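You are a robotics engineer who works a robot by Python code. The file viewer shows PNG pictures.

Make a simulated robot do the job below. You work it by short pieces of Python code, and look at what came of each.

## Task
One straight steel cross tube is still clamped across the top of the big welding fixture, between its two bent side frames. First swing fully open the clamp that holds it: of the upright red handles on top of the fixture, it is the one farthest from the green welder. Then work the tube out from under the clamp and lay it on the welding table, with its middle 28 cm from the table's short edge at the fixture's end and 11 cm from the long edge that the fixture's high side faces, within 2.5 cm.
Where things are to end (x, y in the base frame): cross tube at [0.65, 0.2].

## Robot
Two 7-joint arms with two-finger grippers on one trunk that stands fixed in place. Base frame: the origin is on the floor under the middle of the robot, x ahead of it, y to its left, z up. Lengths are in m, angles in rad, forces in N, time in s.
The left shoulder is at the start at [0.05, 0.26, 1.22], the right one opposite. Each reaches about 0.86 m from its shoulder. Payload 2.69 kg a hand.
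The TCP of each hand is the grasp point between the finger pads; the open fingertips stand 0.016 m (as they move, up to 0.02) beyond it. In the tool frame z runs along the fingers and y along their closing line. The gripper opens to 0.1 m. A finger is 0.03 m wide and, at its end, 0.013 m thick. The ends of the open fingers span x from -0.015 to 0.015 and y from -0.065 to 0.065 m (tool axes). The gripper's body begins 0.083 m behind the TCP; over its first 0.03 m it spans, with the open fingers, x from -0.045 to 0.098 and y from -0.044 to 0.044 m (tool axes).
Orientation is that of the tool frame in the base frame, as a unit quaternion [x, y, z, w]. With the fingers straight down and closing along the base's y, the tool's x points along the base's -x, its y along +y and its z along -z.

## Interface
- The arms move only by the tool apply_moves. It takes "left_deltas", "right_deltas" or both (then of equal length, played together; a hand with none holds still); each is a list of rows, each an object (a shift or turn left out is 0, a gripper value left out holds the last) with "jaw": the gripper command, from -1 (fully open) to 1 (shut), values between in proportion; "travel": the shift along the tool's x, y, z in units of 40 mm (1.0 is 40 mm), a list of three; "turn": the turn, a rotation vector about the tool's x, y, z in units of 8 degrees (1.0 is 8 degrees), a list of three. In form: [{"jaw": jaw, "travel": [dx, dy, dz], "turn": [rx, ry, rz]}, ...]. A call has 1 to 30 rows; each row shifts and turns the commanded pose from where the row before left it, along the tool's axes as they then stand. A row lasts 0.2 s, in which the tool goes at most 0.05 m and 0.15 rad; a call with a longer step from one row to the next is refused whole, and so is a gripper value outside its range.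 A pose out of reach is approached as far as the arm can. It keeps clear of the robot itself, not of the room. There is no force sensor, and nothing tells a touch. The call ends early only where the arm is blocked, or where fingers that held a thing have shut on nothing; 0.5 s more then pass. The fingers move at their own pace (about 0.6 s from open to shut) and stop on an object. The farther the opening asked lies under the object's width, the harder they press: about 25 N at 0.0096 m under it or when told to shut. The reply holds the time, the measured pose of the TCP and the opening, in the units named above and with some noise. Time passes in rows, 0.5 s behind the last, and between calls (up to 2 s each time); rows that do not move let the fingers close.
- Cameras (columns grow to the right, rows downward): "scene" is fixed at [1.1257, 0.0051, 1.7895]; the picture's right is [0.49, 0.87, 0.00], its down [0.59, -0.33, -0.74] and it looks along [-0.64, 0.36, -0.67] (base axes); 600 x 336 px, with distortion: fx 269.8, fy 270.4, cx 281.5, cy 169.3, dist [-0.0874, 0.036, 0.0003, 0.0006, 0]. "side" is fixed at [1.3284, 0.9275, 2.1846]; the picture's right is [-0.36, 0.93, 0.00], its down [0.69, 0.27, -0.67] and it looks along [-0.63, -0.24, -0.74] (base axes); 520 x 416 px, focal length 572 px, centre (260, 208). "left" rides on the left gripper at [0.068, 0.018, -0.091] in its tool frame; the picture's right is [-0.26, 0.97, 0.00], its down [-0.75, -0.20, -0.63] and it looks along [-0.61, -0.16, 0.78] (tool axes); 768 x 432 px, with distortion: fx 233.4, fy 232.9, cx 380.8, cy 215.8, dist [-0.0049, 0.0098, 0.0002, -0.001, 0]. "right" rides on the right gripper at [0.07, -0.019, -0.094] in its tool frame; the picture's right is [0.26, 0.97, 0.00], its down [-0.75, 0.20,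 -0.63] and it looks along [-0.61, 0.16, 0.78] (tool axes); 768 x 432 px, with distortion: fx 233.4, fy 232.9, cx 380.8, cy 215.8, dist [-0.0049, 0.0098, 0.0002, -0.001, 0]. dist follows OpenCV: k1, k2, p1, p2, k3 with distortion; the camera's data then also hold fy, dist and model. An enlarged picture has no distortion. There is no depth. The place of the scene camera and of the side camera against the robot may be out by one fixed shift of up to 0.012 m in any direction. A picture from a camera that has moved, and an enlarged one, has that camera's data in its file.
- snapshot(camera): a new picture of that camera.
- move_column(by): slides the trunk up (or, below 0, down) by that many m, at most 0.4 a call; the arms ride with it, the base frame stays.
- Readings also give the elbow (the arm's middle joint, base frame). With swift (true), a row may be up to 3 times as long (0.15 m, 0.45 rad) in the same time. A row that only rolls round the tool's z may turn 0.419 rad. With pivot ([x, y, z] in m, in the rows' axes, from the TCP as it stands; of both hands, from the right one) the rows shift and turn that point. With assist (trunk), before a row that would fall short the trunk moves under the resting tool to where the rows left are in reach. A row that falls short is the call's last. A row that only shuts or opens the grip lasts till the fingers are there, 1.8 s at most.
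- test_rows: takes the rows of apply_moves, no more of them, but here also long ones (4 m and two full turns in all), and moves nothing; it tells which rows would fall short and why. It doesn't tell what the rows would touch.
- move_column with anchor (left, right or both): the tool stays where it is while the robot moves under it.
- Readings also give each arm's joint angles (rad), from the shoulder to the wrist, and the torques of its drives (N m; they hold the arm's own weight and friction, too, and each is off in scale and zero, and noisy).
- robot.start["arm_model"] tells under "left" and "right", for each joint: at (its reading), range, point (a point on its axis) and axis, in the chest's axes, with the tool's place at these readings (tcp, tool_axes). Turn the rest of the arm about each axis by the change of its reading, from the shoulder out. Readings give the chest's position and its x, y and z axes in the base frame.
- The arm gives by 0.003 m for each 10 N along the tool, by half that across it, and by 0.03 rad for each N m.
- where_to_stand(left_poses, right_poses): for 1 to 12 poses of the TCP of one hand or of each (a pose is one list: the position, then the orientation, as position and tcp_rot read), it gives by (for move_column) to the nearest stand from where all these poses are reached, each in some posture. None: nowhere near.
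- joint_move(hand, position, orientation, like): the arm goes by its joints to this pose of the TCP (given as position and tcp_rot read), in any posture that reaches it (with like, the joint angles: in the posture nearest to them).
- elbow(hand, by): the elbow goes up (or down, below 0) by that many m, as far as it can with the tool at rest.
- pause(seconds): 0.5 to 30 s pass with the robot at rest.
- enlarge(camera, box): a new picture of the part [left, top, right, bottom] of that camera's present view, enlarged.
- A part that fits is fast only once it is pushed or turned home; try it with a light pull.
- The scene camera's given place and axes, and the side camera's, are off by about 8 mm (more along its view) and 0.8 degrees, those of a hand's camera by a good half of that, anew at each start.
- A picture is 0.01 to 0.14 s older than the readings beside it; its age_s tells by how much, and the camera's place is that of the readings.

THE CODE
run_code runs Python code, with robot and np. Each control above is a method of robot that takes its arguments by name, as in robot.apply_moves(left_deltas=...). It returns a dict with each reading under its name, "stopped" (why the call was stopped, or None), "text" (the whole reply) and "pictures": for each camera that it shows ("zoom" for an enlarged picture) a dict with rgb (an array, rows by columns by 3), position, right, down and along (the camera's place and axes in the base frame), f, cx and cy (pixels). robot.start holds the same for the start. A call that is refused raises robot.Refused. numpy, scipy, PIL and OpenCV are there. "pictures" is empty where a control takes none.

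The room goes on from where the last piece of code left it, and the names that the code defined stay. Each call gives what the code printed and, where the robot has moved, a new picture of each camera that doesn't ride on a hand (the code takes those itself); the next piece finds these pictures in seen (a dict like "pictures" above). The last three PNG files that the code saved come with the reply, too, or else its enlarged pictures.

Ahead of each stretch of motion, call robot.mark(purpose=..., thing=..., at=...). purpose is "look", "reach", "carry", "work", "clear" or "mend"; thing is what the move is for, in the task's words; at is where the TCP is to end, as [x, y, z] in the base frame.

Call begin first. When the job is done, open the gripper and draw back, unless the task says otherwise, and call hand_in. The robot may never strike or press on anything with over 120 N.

Request:
begin()

```text
The code runs in /workdir/runs/start0.
time_s: 0.0
left_position: [0.305, 0.3244, 1.4284]
left_tcp_rot: [0.0, 1.0, 0.0, 0.0]
left_grip_width: 0.1001
left_joint angles: [0.028, 2.449, 0.667, 1.559, -0.564, 2.011, -2.597]
left_joint torques: [5.27, 4.99, 3.52, -3.96, 0.06, 0.06, 0.03]
left_elbow: [0.0586, 0.4622, 1.4839]
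right_position: [0.3047, 0.0378, 1.3689]
right_tcp_rot: [0.001, 1.0, 0.0, 0.0]
right_grip_width: 0.1
right_joint angles: [2.402, 0.068, -1.421, 1.374, -0.759, 1.866, -1.642]
right_joint torques: [8.09, 5.04, 4.26, -4.04, 0.01, 0.15, 0.11]
right_elbow: [0.2726, -0.2636, 1.4669]
trunk travel left (down, up): [-0.278, 0.045]
chest position: [-0.0008, -0.0, 1.2203]
chest axes: [[1.0, 0.0, 0.0], [0.0, 1.0, 0.0], [0.0, 0.0, 1.0]]
at 0 s; pictures: scene, side
```

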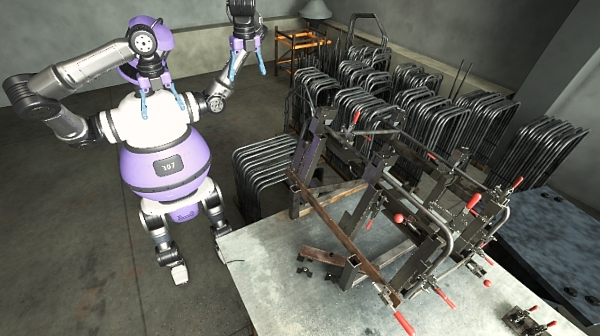

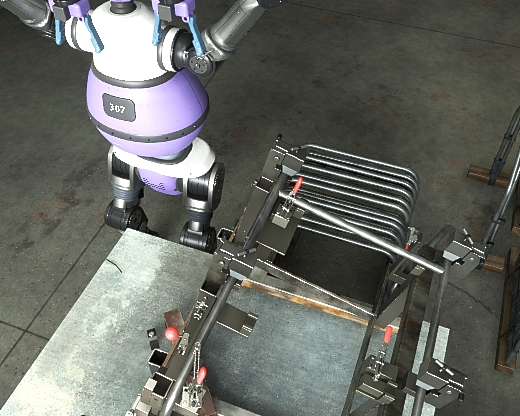

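```python
from PIL import Image
import cv2
print(robot.start.keys())
print(robot.start['arm_model'])
def save(p,name,s=1):
    im=Image.fromarray(np.asarray(p['rgb']).astype(np.uint8))
    if s!=1: im=im.resize((int(im.width*s),int(im.height*s)),Image.LANCZOS)
    im.save(name)
for k,p in robot.start['pictures'].items():
    print(k,{a:b for a,b in p.items() if a!='rgb'})
    save(p,k+'.png',2.5)
r=robot.snapshot(camera='left'); print(r['text']); save(r['pictures']['left'],'left.png',2)
```

```text
dict_keys(['stopped', 'text', 'time_s', 'left_position', 'left_tcp_rot', 'left_grip_width', 'left_joint angles', 'left_joint torques', 'left_elbow', 'right_position', 'right_tcp_rot', 'right_grip_width', 'right_joint angles', 'right_joint torques', 'right_elbow', 'trunk travel left (down, up)', 'chest position', 'chest axes', 'pictures', 'arm_model'])
{'left': {'at': [0.0274, 2.44957, 0.66724, 1.55928, -0.56357, 2.00992, -2.5974], 'range': [[-1.15192, 2.96706], [-0.40143, 2.56563], [-2.56563, 2.56563], [0.03491, 2.51327], [-2.86234, 2.86234], [-2.00713, 2.00713], [-3.00197, 3.00197]], 'point': [[0.05, 0.1914, 0.0], [0.05, 0.26, 0.0], [0.0479, 0.3232, 0.0762], [0.0585, 0.461, 0.2623], [0.1372, 0.4259, 0.3211], [0.3056, 0.3238, 0.4137], [0.3056, 0.3238, 0.3587]], 'axis': [[0.0, -1.0, 0.0], [0.9996, 0.0, 0.0275], [0.0212, -0.6381, -0.7697], [0.6324, 0.6048, -0.4841], [-0.7741, 0.4691, -0.4252], [0.5185, 0.8551, -0.0006], [0.0003, 0.0006, 1.0]], 'slides': [False, False, False, False, False, False, False], 'tcp': [0.3055, 0.3237, 0.2087], 'tool_axes': [[-1.0, 0.0009, 0.0003], [0.0009, 1.0, -0.0006], [-0.0003, -0.0006, -1.0]]}, 'right': {'at': [2.40227, 0.06877, -1.42122, 1.37392, -0.75939, 1.86593, -1.64218], 'range': [[-1.15192, 2.96706], [-0.40143, 2.56563], [-2.56563, 2.56563],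 [0.03491, 2.51327], [-2.86234, 2.86234], [-2.00713, 2.00713], [-3.00197, 3.00197]], 'point': [[0.05, -0.1914, 0.0], [0.05, -0.26, 0.0], [0.1165, -0.2668, 0.073], [0.2705, -0.2629, 0.2463], [0.291, -0.1705, 0.2901], [0.3058, 0.0371, 0.3536], [0.3058, 0.0372, 0.2986]], 'axis': [[0.0, -1.0, 0.0], [0.739, 0.0, -0.6737], [0.6721, -0.0687, 0.7372], [-0.7376, -0.1486, 0.6586], [0.0684, 0.954, 0.2918], [-0.9974, 0.0715, 0.0001], [-0.0001, 0.001, -1.0]], 'slides': [False, False, False, False, False, False, False], 'tcp': [0.3058, 0.0373, 0.1486], 'tool_axes': [[-1.0, 0.0002, 0.0001], [0.0002, 1.0, 0.001], [-0.0001, 0.001, -1.0]]}}
scene {'position': array([1.1257, 0.0051, 1.7895]), 'right': array([0.4896, 0.8719, 0.    ]), 'down': array([ 0.5875, -0.3299, -0.7389]), 'along': array([-0.6443,  0.3618, -0.6738]), 'f': 269.8, 'cx': 281.5, 'cy': 169.3, 'fy': 270.4, 'dist': array([-0.0874,  0.036 ,  0.0003,  0.0006,  0.    ]), 'model': 'radial', 'age_s': 0.108}
right {'position': array([0.2358, 0.0175, 1.4621]), 'right': array([-2.583e-01,  9.660e-01, -1.000e-04]), 'down': array([0.75  , 0.2006, 0.6302]), 'along': array([ 0.6089,  0.1626, -0.7764]), 'f': 233.4, 'cx': 380.8, 'cy': 215.8, 'fy': 232.9, 'dist': array([-0.0049,  0.0098,  0.0002, -0.001 ,  0.    ]), 'model': 'radial', 'age_s': 0.11}
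left {'position': array([0.2378, 0.3422, 1.5199]), 'right': array([ 2.587e-01,  9.659e-01, -2.000e-04]), 'down': array([ 0.7499, -0.2007,  0.6304]), 'along': array([ 0.6089, -0.1632, -0.7762]), 'f': 233.4, 'cx': 380.8, 'cy': 215.8, 'fy': 232.9, 'dist': array([-0.0049,  0.0098,  0.0002, -0.001 ,  0.    ]), 'model': 'radial', 'age_s': 0.106}
side {'position': array([1.3284, 0.9275, 2.1846]), 'right': array([-0.3603,  0.9328,  0.    ]), 'down': array([ 0.6915,  0.2671, -0.6712]), 'along': array([-0.6261, -0.2418, -0.7413]), 'f': 571.5, 'cx': 260.0, 'cy': 208.0, 'age_s': 0.11}
taken
at 0 s; pictures: right.png, side.png, left.png
```

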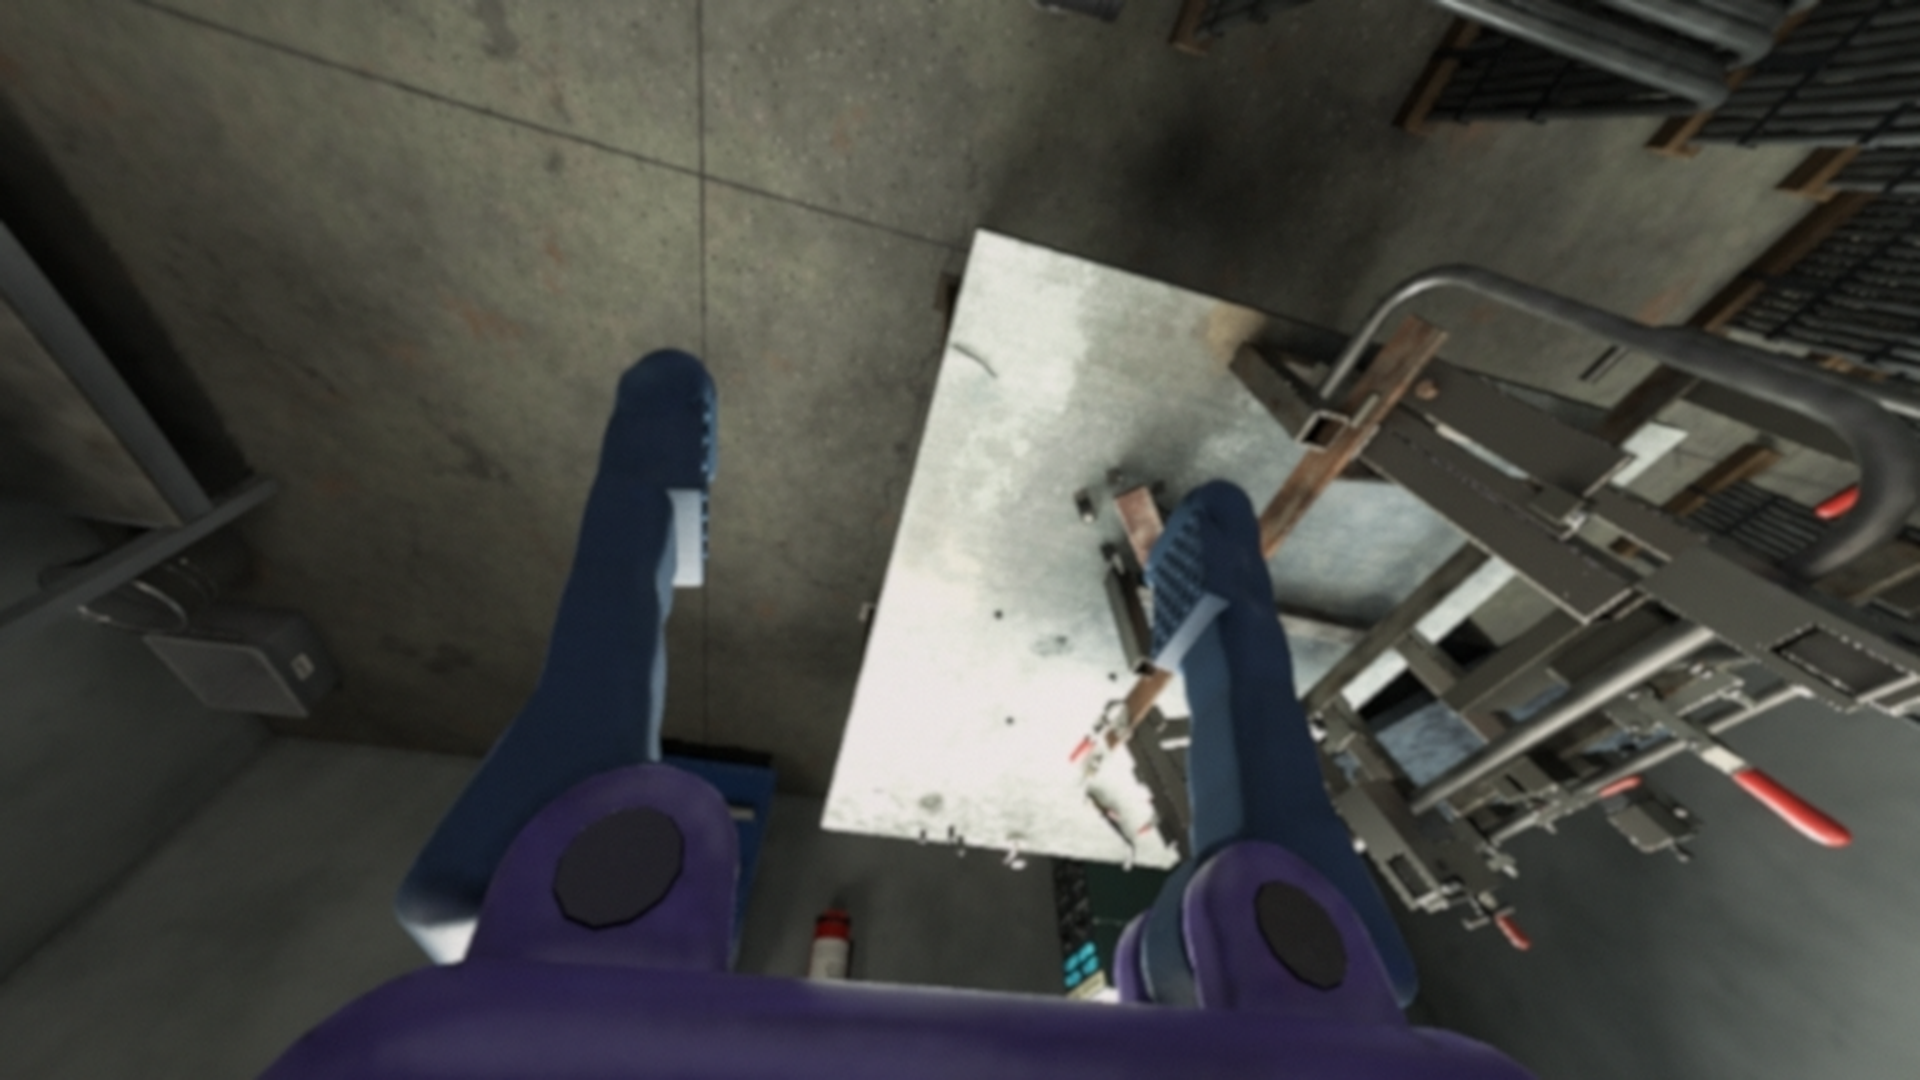

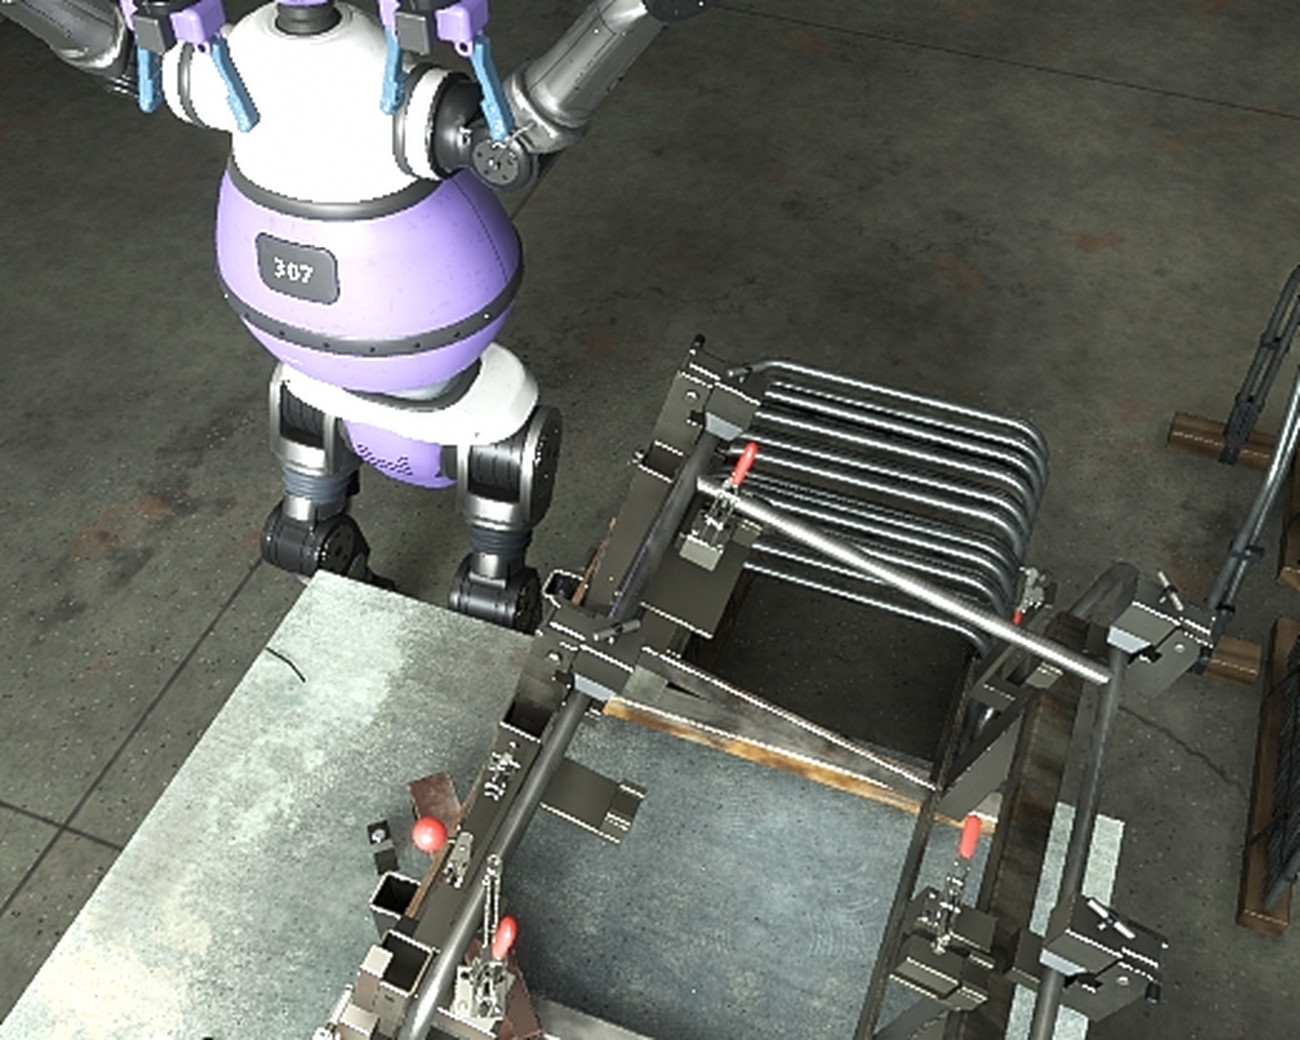

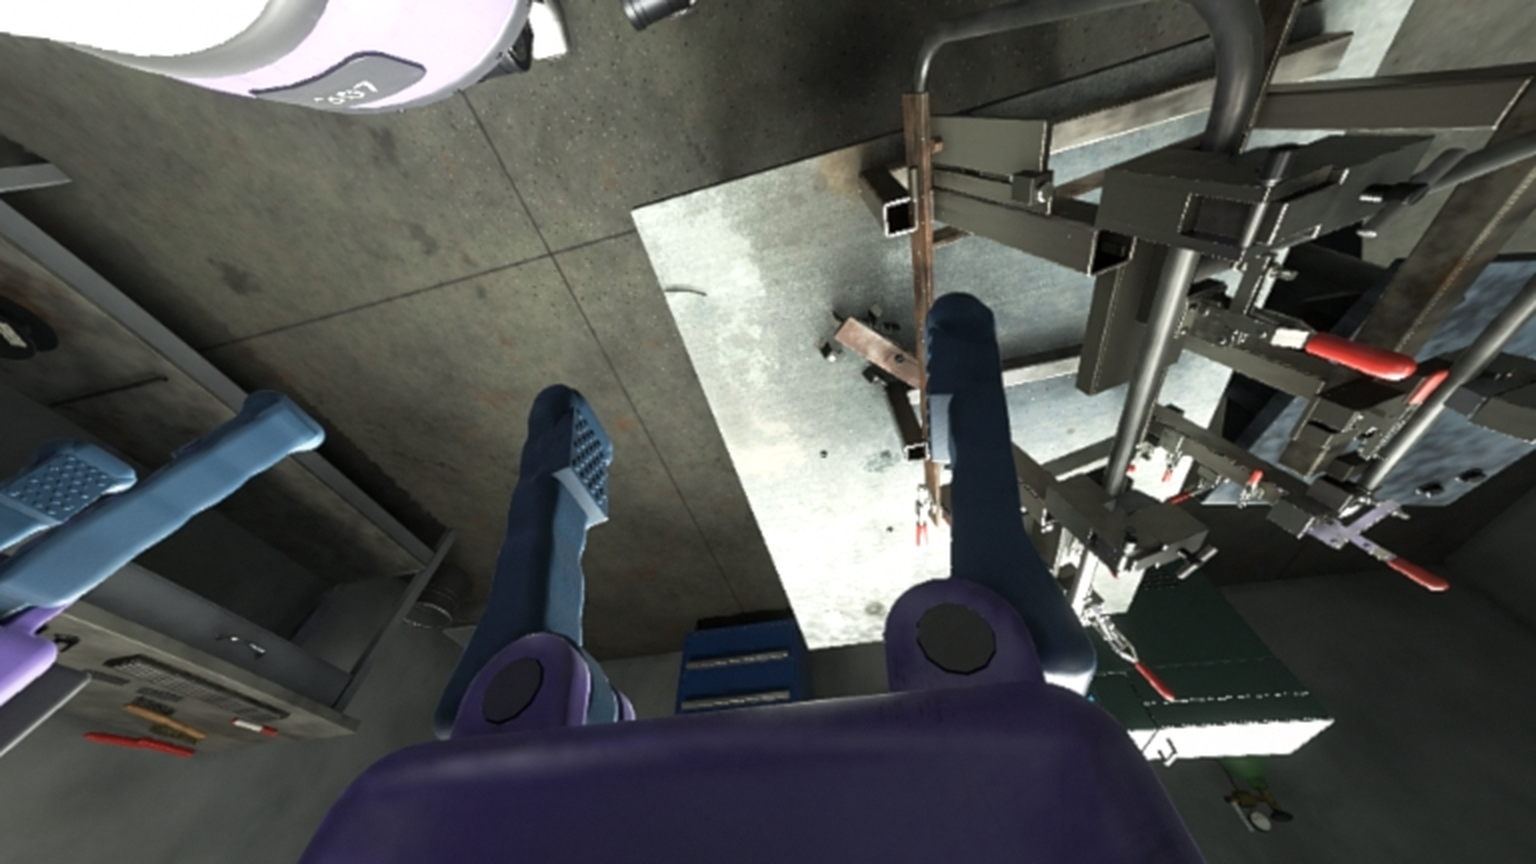

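```python
def zoom(cam,box,name,s=1):
    r=robot.enlarge(camera=cam,box=box); p=r['pictures']['zoom']; save(p,name,s)
    print(name,p['rgb'].shape,{a:b for a,b in p.items() if a!='rgb'}); return p
z1=zoom('side',[240,130,340,250],'z1.png',2)
z2=zoom('scene',[295,90,415,180],'z2.png',2)
z3=zoom('left',[560,90,768,230],'z3.png',2)
```

```text
z1.png (416, 520, 3) {'position': array([1.3284, 0.9275, 2.1846]), 'right': array([-0.3603,  0.9328,  0.    ]), 'down': array([ 0.6915,  0.2671, -0.6712]), 'along': array([-0.6261, -0.2418, -0.7413]), 'f': 1981.1, 'cx': 156.0, 'cy': 270.4, 'age_s': 0.11}
z2.png (332, 600, 3) {'position': array([1.1257, 0.0051, 1.7895]), 'right': array([0.4896, 0.8719, 0.    ]), 'down': array([ 0.5875, -0.3299, -0.7389]), 'along': array([-0.6443,  0.3618, -0.6738]), 'f': 972.4, 'cx': 28.9, 'cy': 292.6, 'age_s': 0.108}
z3.png (435, 768, 3) {'position': array([0.2378, 0.3422, 1.5199]), 'right': array([ 2.587e-01,  9.659e-01, -2.000e-04]), 'down': array([ 0.7499, -0.2007,  0.6304]), 'along': array([ 0.6089, -0.1632, -0.7762]), 'f': 725.0, 'cx': -426.5, 'cy': 391.0, 'age_s': 0.106}
at 0 s; pictures: z1.png, z2.png, z3.png
```

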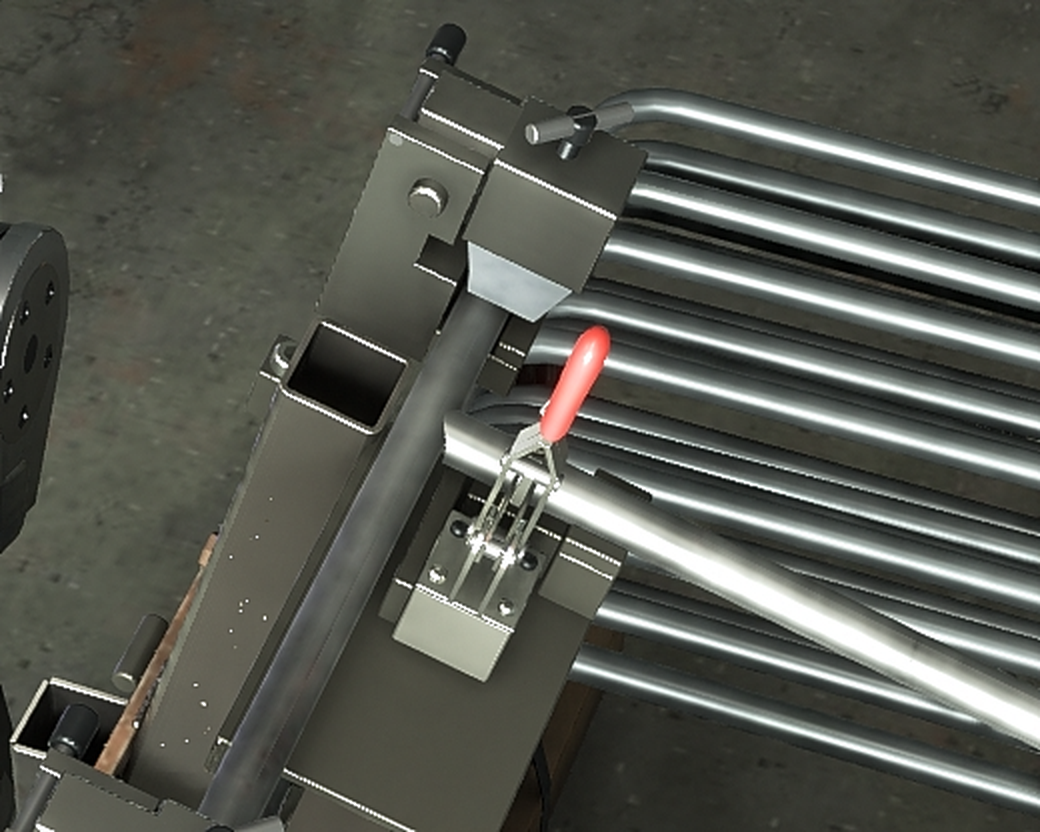

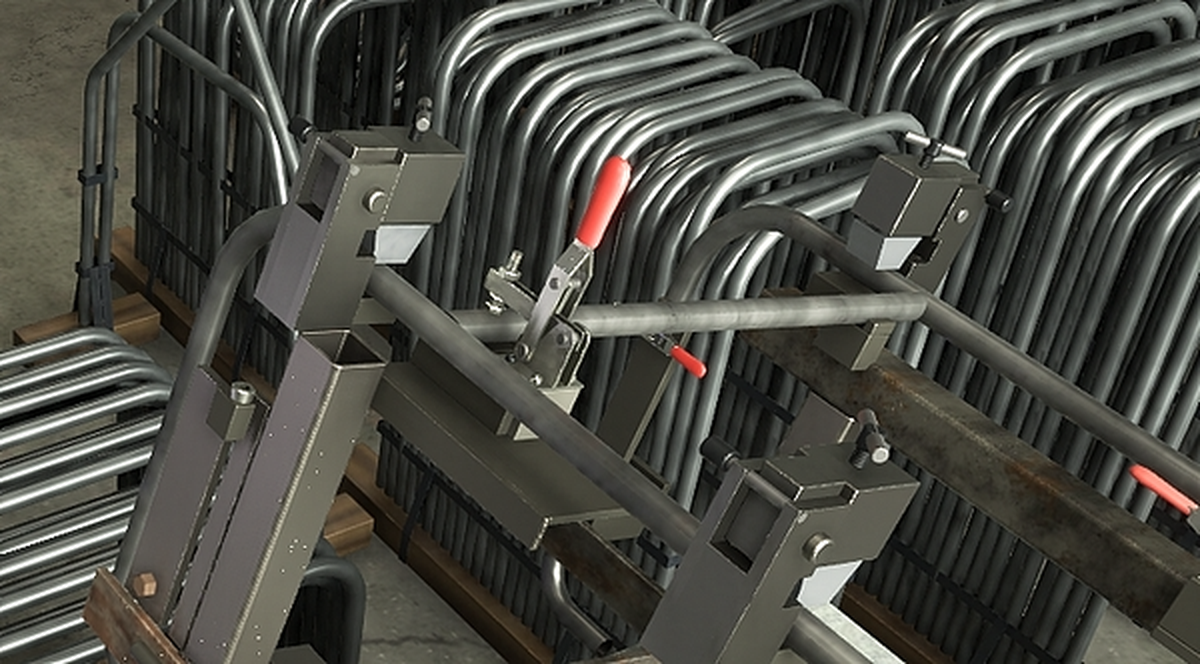

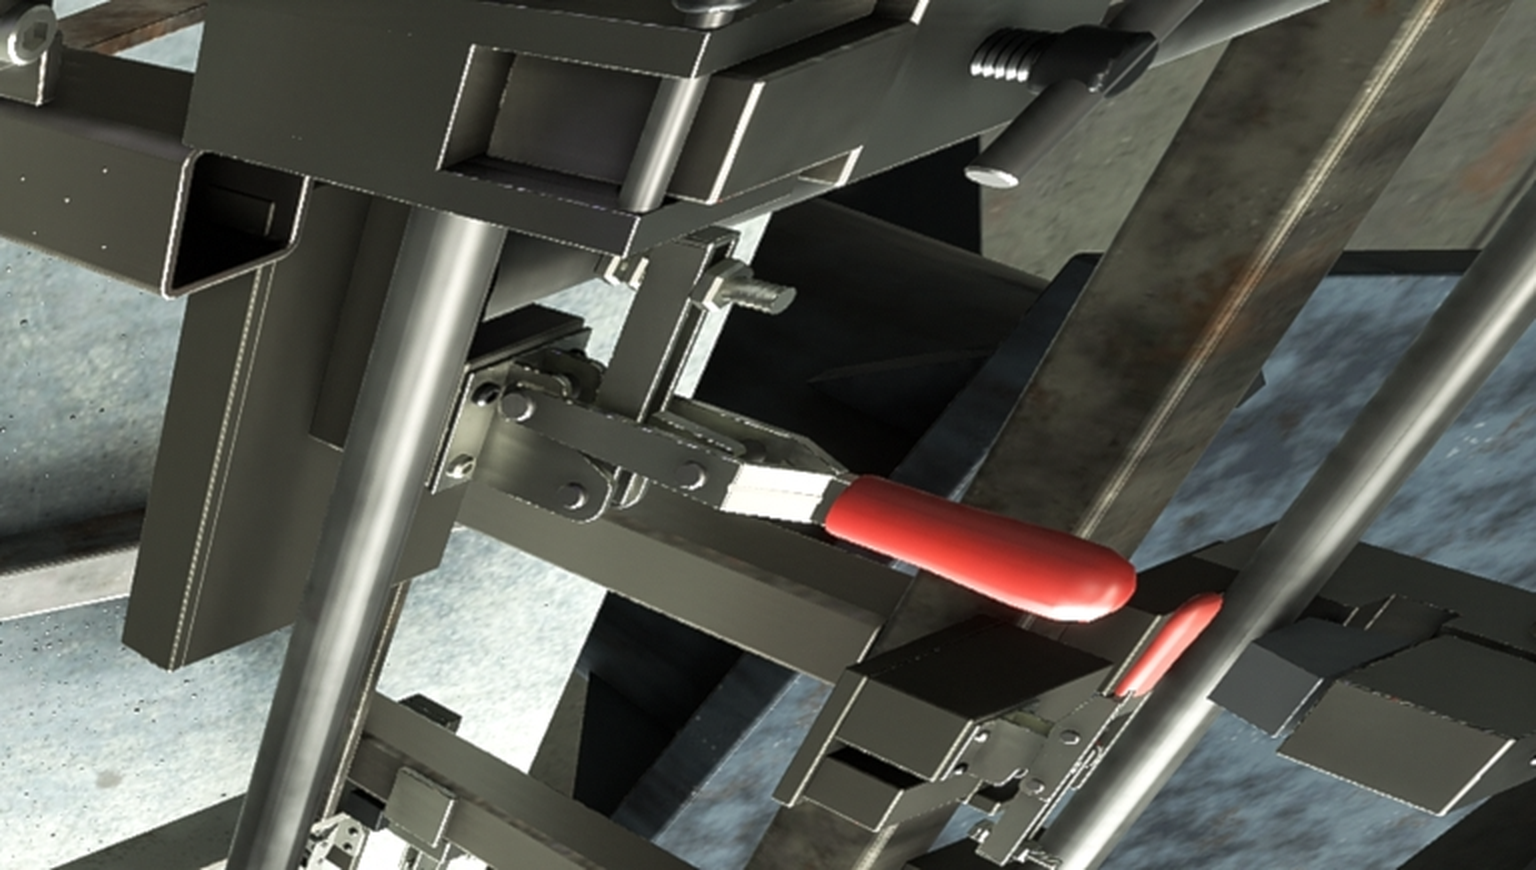

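```python
c1=zoom('side',[265,168,325,228],'c1.png',2.5)
c2=zoom('scene',[325,104,385,152],'c2.png',2.5)
c3=zoom('right',[630,250,750,350],'c3.png',2)
```

```text
c1.png (416, 520, 3) {'position': array([1.3284, 0.9275, 2.1846]), 'right': array([-0.3603,  0.9328,  0.    ]), 'down': array([ 0.6915,  0.2671, -0.6712]), 'along': array([-0.6261, -0.2418, -0.7413]), 'f': 3962.2, 'cx': 17.3, 'cy': 277.3, 'age_s': 0.11}
c2.png (332, 600, 3) {'position': array([1.1257, 0.0051, 1.7895]), 'right': array([0.4896, 0.8719, 0.    ]), 'down': array([ 0.5875, -0.3299, -0.7389]), 'along': array([-0.6443,  0.3618, -0.6738]), 'f': 1829.6, 'cx': -204.6, 'cy': 449.1, 'age_s': 0.108}
c3.png (435, 768, 3) {'position': array([0.2358, 0.0175, 1.4621]), 'right': array([-2.583e-01,  9.660e-01, -1.000e-04]), 'down': array([0.75  , 0.2006, 0.6302]), 'along': array([ 0.6089,  0.1626, -0.7764]), 'f': 1015.2, 'cx': -904.6, 'cy': -143.0, 'age_s': 0.11}
at 0 s; pictures: c1.png, c2.png, c3.png
```

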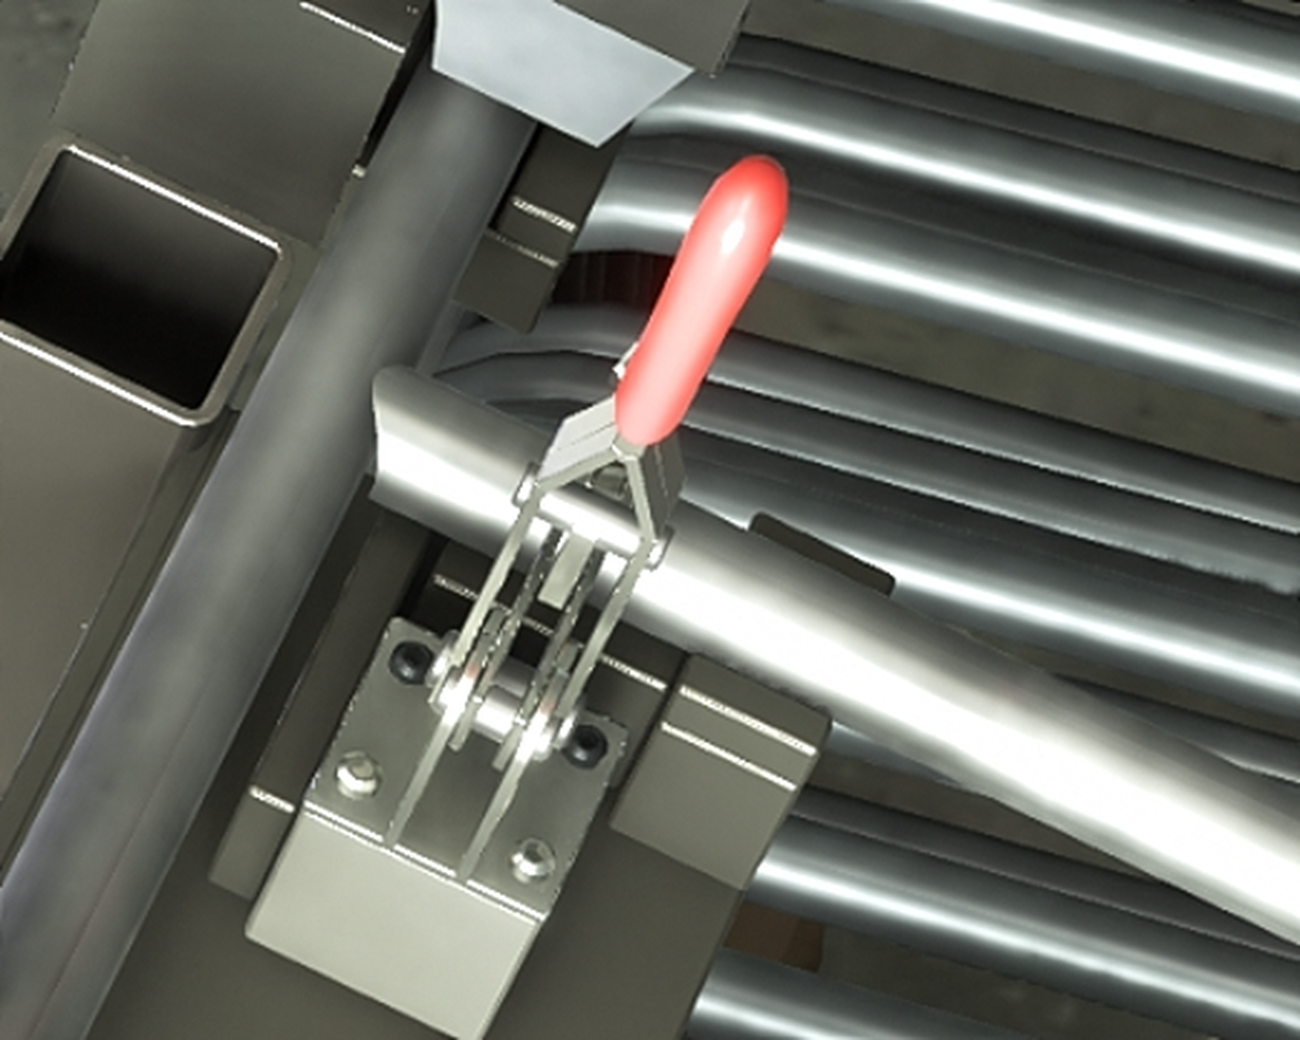

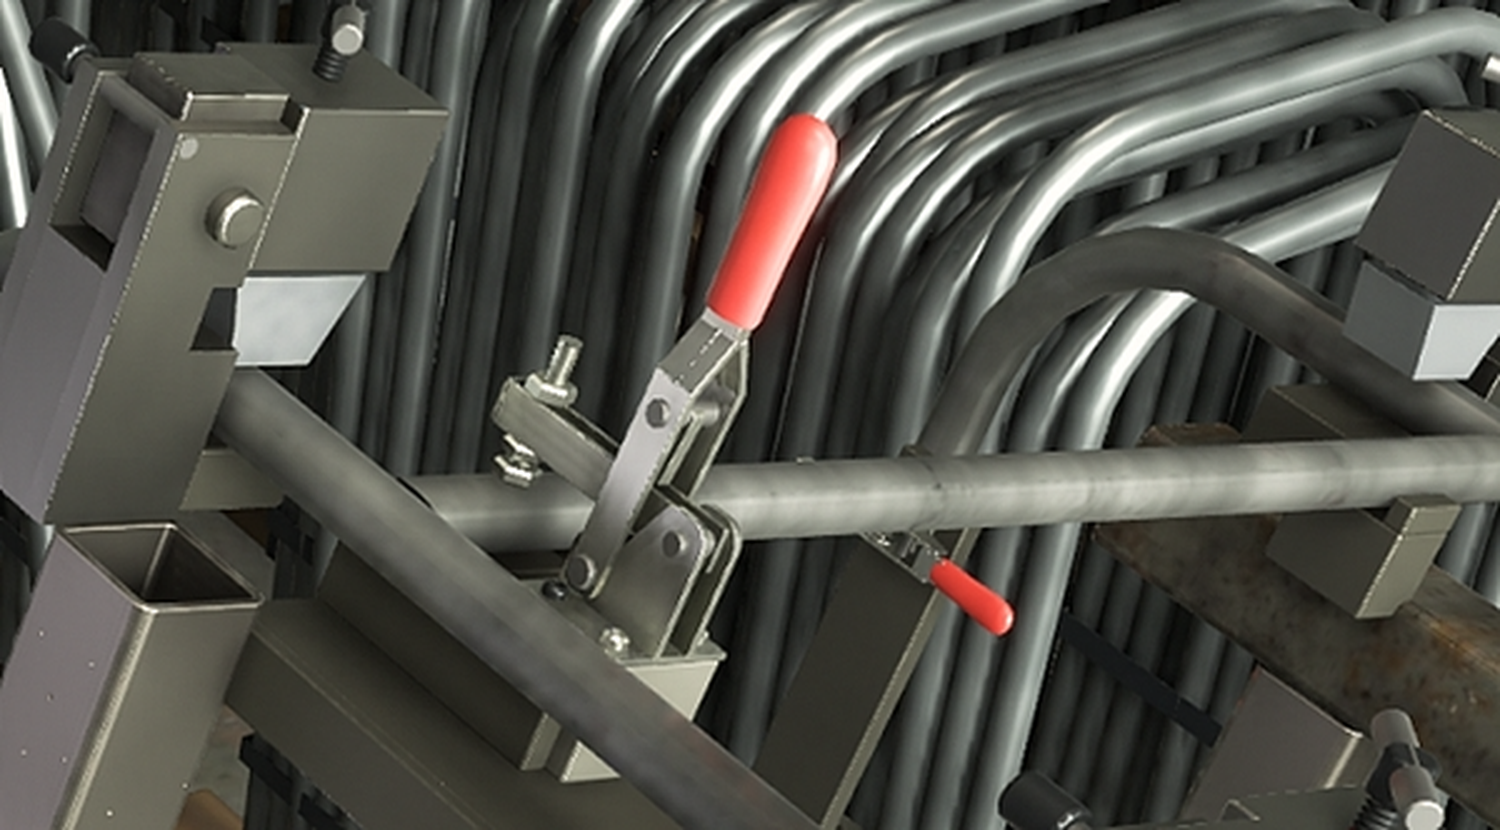

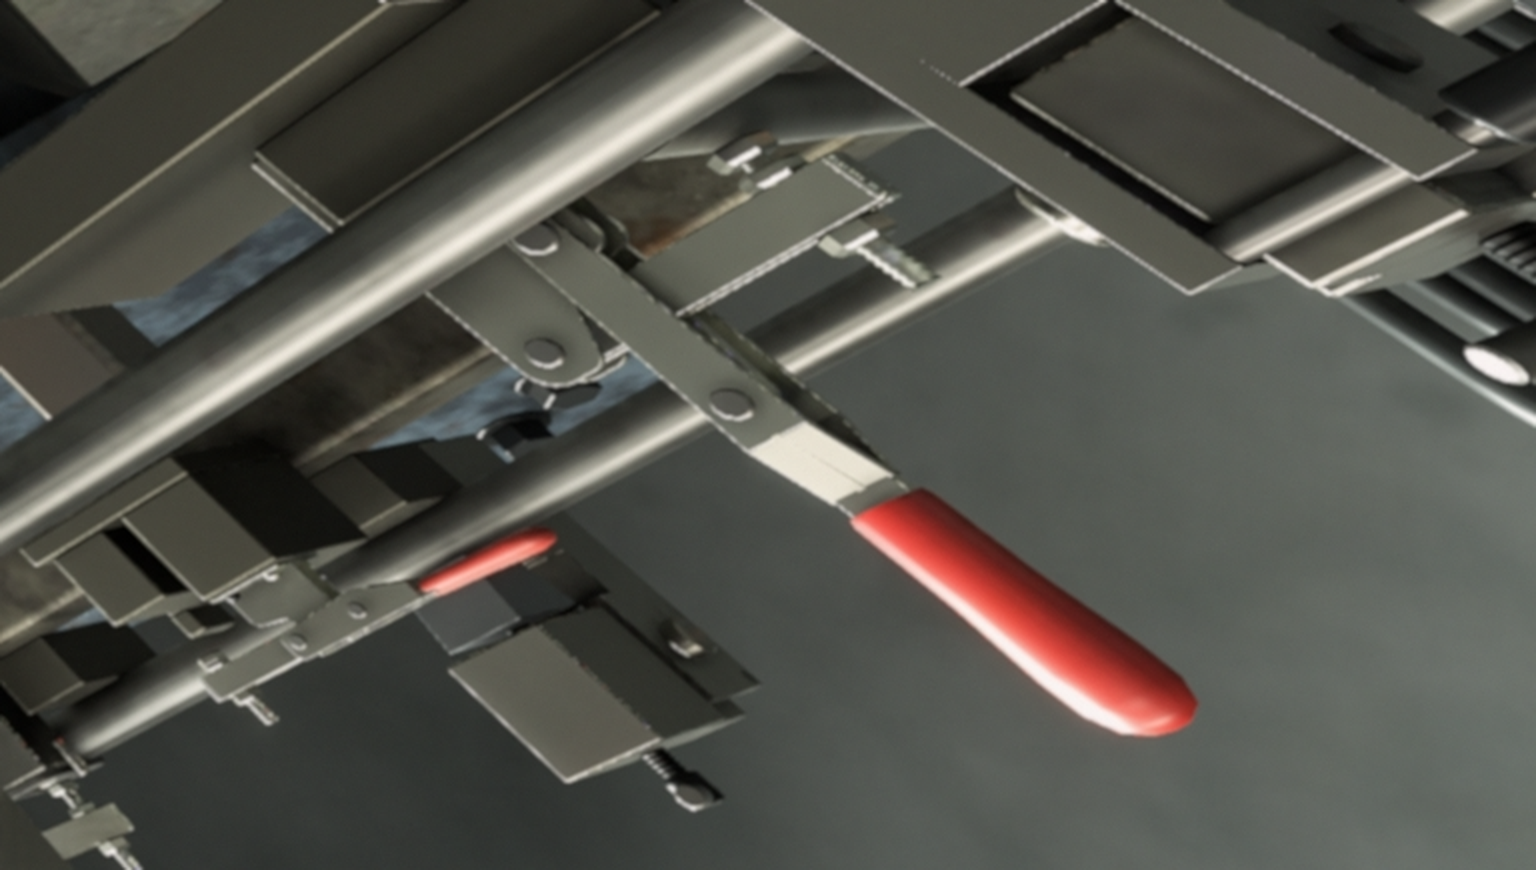

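```python
from scipy.spatial.transform import Rotation as Rot
from scipy.optimize import least_squares
np.set_printoptions(precision=4,suppress=True)
def ray(p,u,v,s=1):
    u=u/s; v=v/s
    fy=p.get('fy',p['f'])
    if 'dist' in p and p['dist'] is not None:
        K=np.array([[p['f'],0,p['cx']],[0,fy,p['cy']],[0,0,1]])
        x,y=cv2.undistortPoints(np.array([[[u,v]]],float),K,np.array(p['dist'],float))[0,0]
    else: x=(u-p['cx'])/p['f']; y=(v-p['cy'])/fy
    d=x*np.array(p['right'])+y*np.array(p['down'])+np.array(p['along'])
    return np.array(p['position']),d/np.linalg.norm(d)
def tri(rs):
    A=np.zeros((3,3));b=np.zeros(3)
    for o,d in rs:
        M=np.eye(3)-np.outer(d,d);A+=M;b+=M@o
    X=np.linalg.solve(A,b)
    return X,[round(float(np.linalg.norm(np.cross(X-o,d)))*1000,1) for o,d in rs]
def proj(p,X,s=1):
    d=np.array(X)-p['position']; x=d@p['right']/(d@p['along']); y=d@p['down']/(d@p['along'])
    if 'dist' in p and p['dist'] is not None:
        k1,k2,p1,p2,k3=p['dist']; r2=x*x+y*y; k=1+k1*r2+k2*r2*r2
        x,y=x*k+2*p1*x*y+p2*(r2+2*x*x), y*k+p1*(r2+2*y*y)+2*p2*x*y
    return np.array([(x*p['f']+p['cx'])*s,(y*p.get('fy',p['f'])+p['cy'])*s])
PIC={'c1':(c1,2.5,'side'),'c2':(c2,2.5,'scene'),'c3':(c3,2,'right'),'z1':(z1,2,'side'),'z2':(z2,2,'scene'),'z3':(z3,2,'left')}
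OBS={'A':[('c2',581,572),('c3',535,240),('z3',516,406)],
'B':[('c2',657,412),('c3',731,404),('z3',692,476),('c1',521,487)],
'C':[('c2',674,543),('c3',543,353),('z3',572,495),('c1',438,695)],
'tip':[('c2',817,120),('c3',1188,720),('z3',1125,593),('c1',765,168)],
'hb':[('c2',730,318),('c3',885,505),('z3',843,503),('c1',640,420)],
'bs':[('c2',615,636),('z3',461,466),('c1',356,771)],
'bb':[('c2',556,587),('z3',487,394),('c1',410,660)],
'sp':[('c2',570,340),('c3',928,278),('z3',786,299)]}
for k,o in OBS.items():
    print(k,*tri([ray(PIC[n][0],u,v,PIC[n][1]) for n,u,v in o]))
t1=zoom('side',[390,215,490,305],'t1.png',2.5)
t2=zoom('scene',[370,100,430,148],'t2.png',2.5)
t3=zoom('left',[540,20,768,150],'t3.png',2)
```

```text
A [0.4848 0.6532 1.1649] [3.8, 7.5, 7.8]
B [0.479  0.6591 1.2149] [15.3, 4.1, 10.8, 20.7]
C [0.4965 0.6547 1.1912] [15.4, 3.7, 10.1, 19.8]
tip [0.4778 0.6891 1.2807] [16.3, 4.9, 13.3, 22.9]
hb [0.4798 0.6754 1.235 ] [15.1, 3.6, 11.5, 20.4]
bs [0.4973 0.6424 1.1721] [15.7, 10.1, 20.3]
bb [0.4761 0.6426 1.1725] [15.6, 10.2, 20.4]
sp [0.4464 0.6743 1.1994] [3.8, 7.9, 8.1]
t1.png (416, 520, 3) {'position': array([1.3284, 0.9275, 2.1846]), 'right': array([-0.3603,  0.9328,  0.    ]), 'down': array([ 0.6915,  0.2671, -0.6712]), 'along': array([-0.6261, -0.2418, -0.7413]), 'f': 2641.5, 'cx': -572.0, 'cy': -32.4, 'age_s': 0.11}
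t2.png (332, 600, 3) {'position': array([1.1257, 0.0051, 1.7895]), 'right': array([0.4896, 0.8719, 0.    ]), 'down': array([ 0.5875, -0.3299, -0.7389]), 'along': array([-0.6443,  0.3618, -0.6738]), 'f': 1803.4, 'cx': -509.1, 'cy': 475.4, 'age_s': 0.108}
t3.png (435, 768, 3) {'position': array([0.2378, 0.3422, 1.5199]), 'right': array([ 0.2587,  0.9659, -0.0002]), 'down': array([ 0.7499, -0.2007,  0.6304]), 'along': array([ 0.6089, -0.1632, -0.7762]), 'f': 769.0, 'cx': -485.9, 'cy': 642.5, 'age_s': 0.106}
at 0 s; pictures: t1.png, t2.png, t3.png
```

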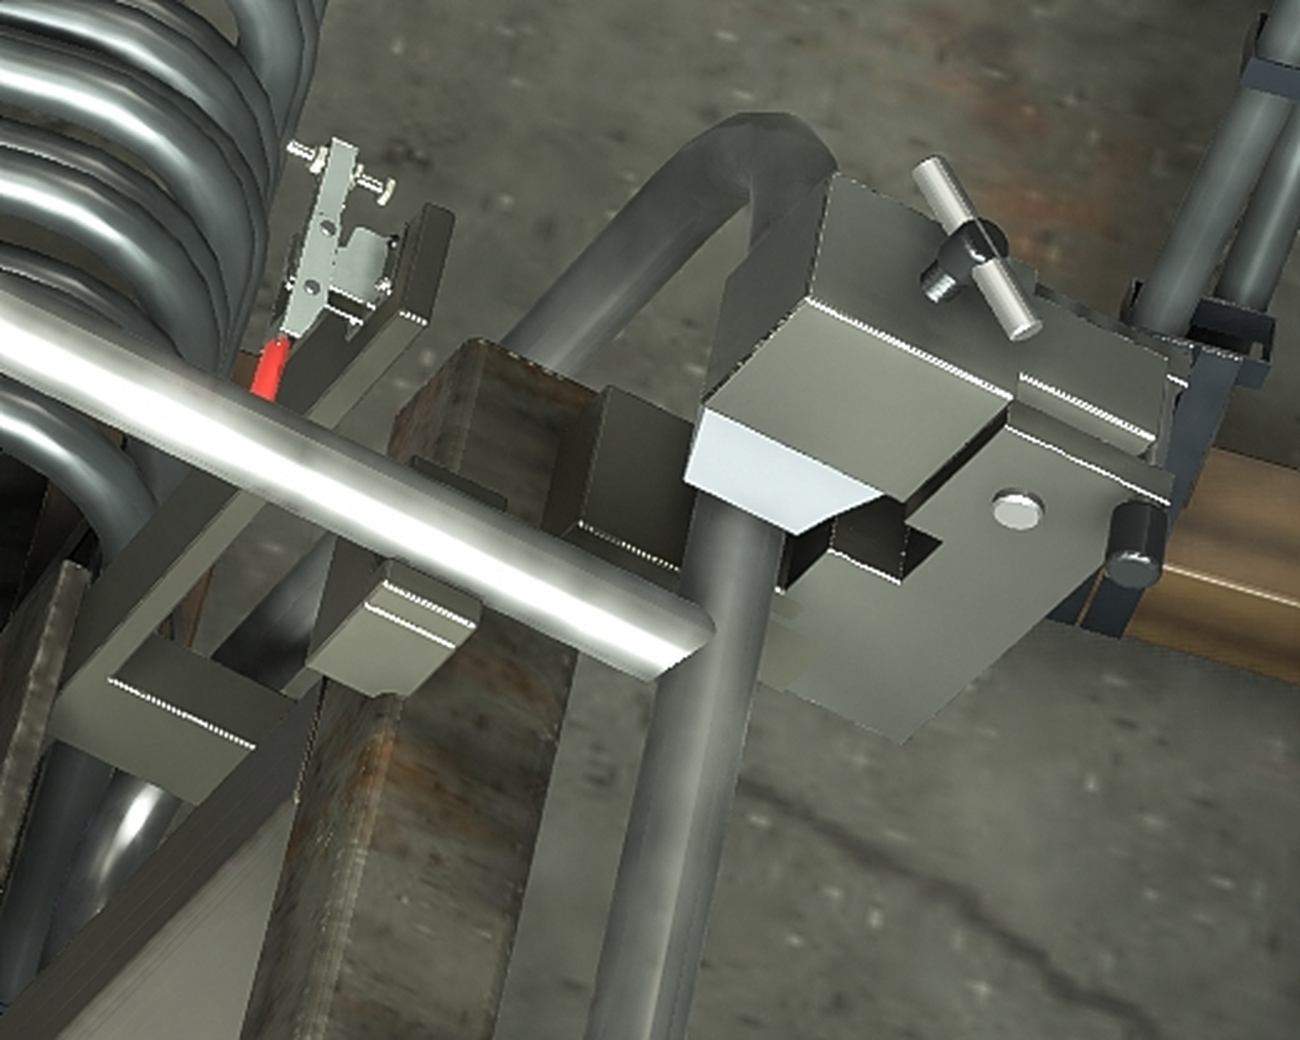

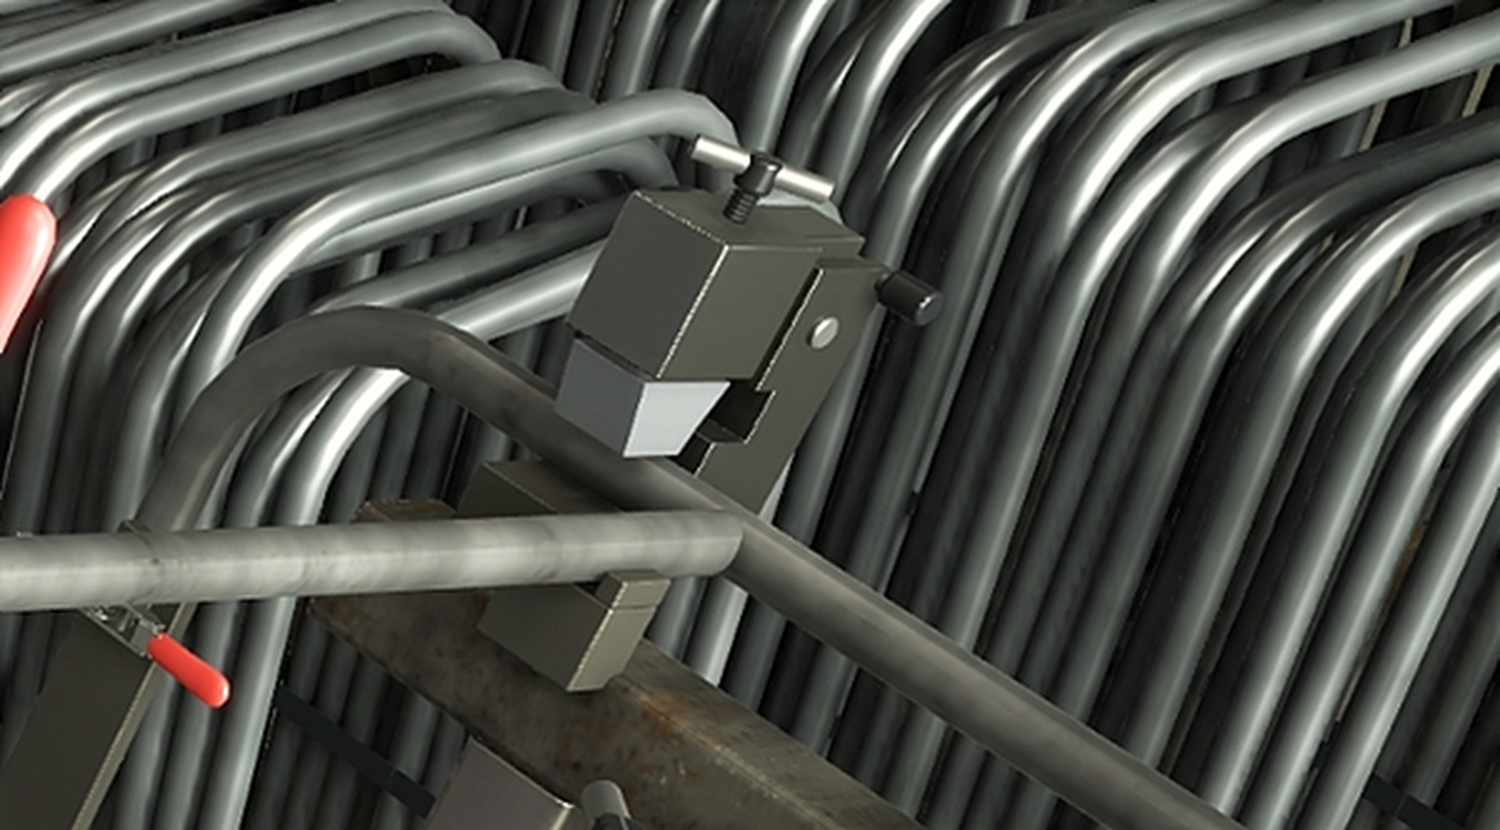

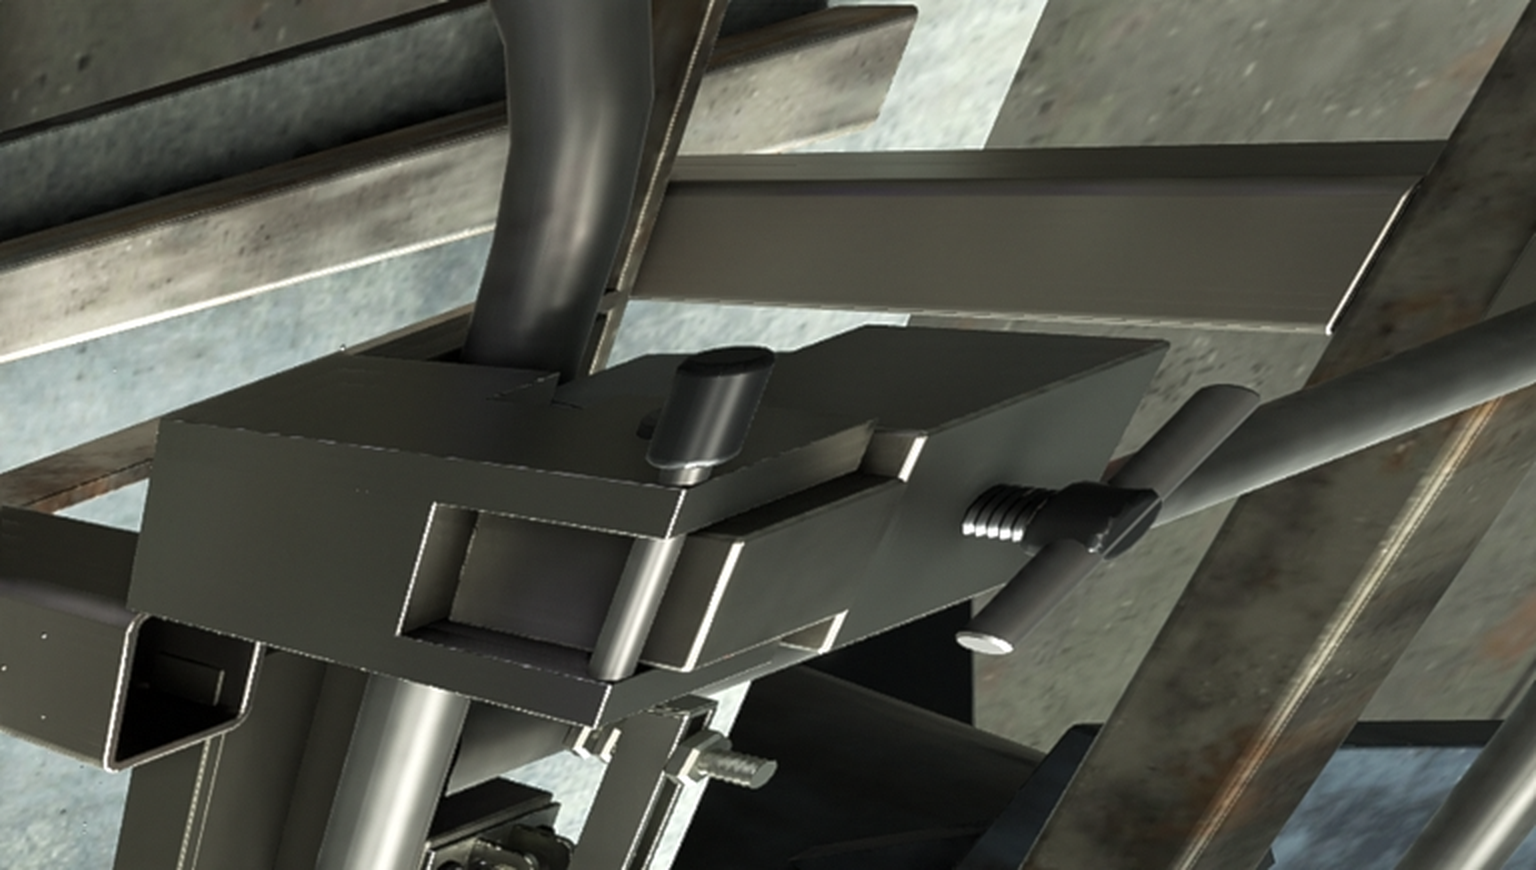

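```python
a1=zoom('side',[90,210,210,306],'a1.png',2.5)
a2=zoom('scene',[200,200,340,290],'a2.png',2.5)
a3=zoom('left',[300,60,480,200],'a3.png',2)
```

```text
a1.png (416, 520, 3) {'position': array([1.3284, 0.9275, 2.1846]), 'right': array([-0.3603,  0.9328,  0.    ]), 'down': array([ 0.6915,  0.2671, -0.6712]), 'along': array([-0.6261, -0.2418, -0.7413]), 'f': 2476.4, 'cx': 736.7, 'cy': -8.7, 'age_s': 0.11}
a2.png (332, 600, 3) {'position': array([1.1257, 0.0051, 1.7895]), 'right': array([0.4896, 0.8719, 0.    ]), 'down': array([ 0.5875, -0.3299, -0.7389]), 'along': array([-0.6443,  0.3618, -0.6738]), 'f': 966.8, 'cx': 342.7, 'cy': -110.0, 'age_s': 0.108}
a3.png (435, 768, 3) {'position': array([0.2378, 0.3422, 1.5199]), 'right': array([ 0.2587,  0.9659, -0.0002]), 'down': array([ 0.7499, -0.2007,  0.6304]), 'along': array([ 0.6089, -0.1632, -0.7762]), 'f': 723.7, 'cx': 354.9, 'cy': 484.3, 'age_s': 0.106}
at 0 s; pictures: a1.png, a2.png, a3.png
```

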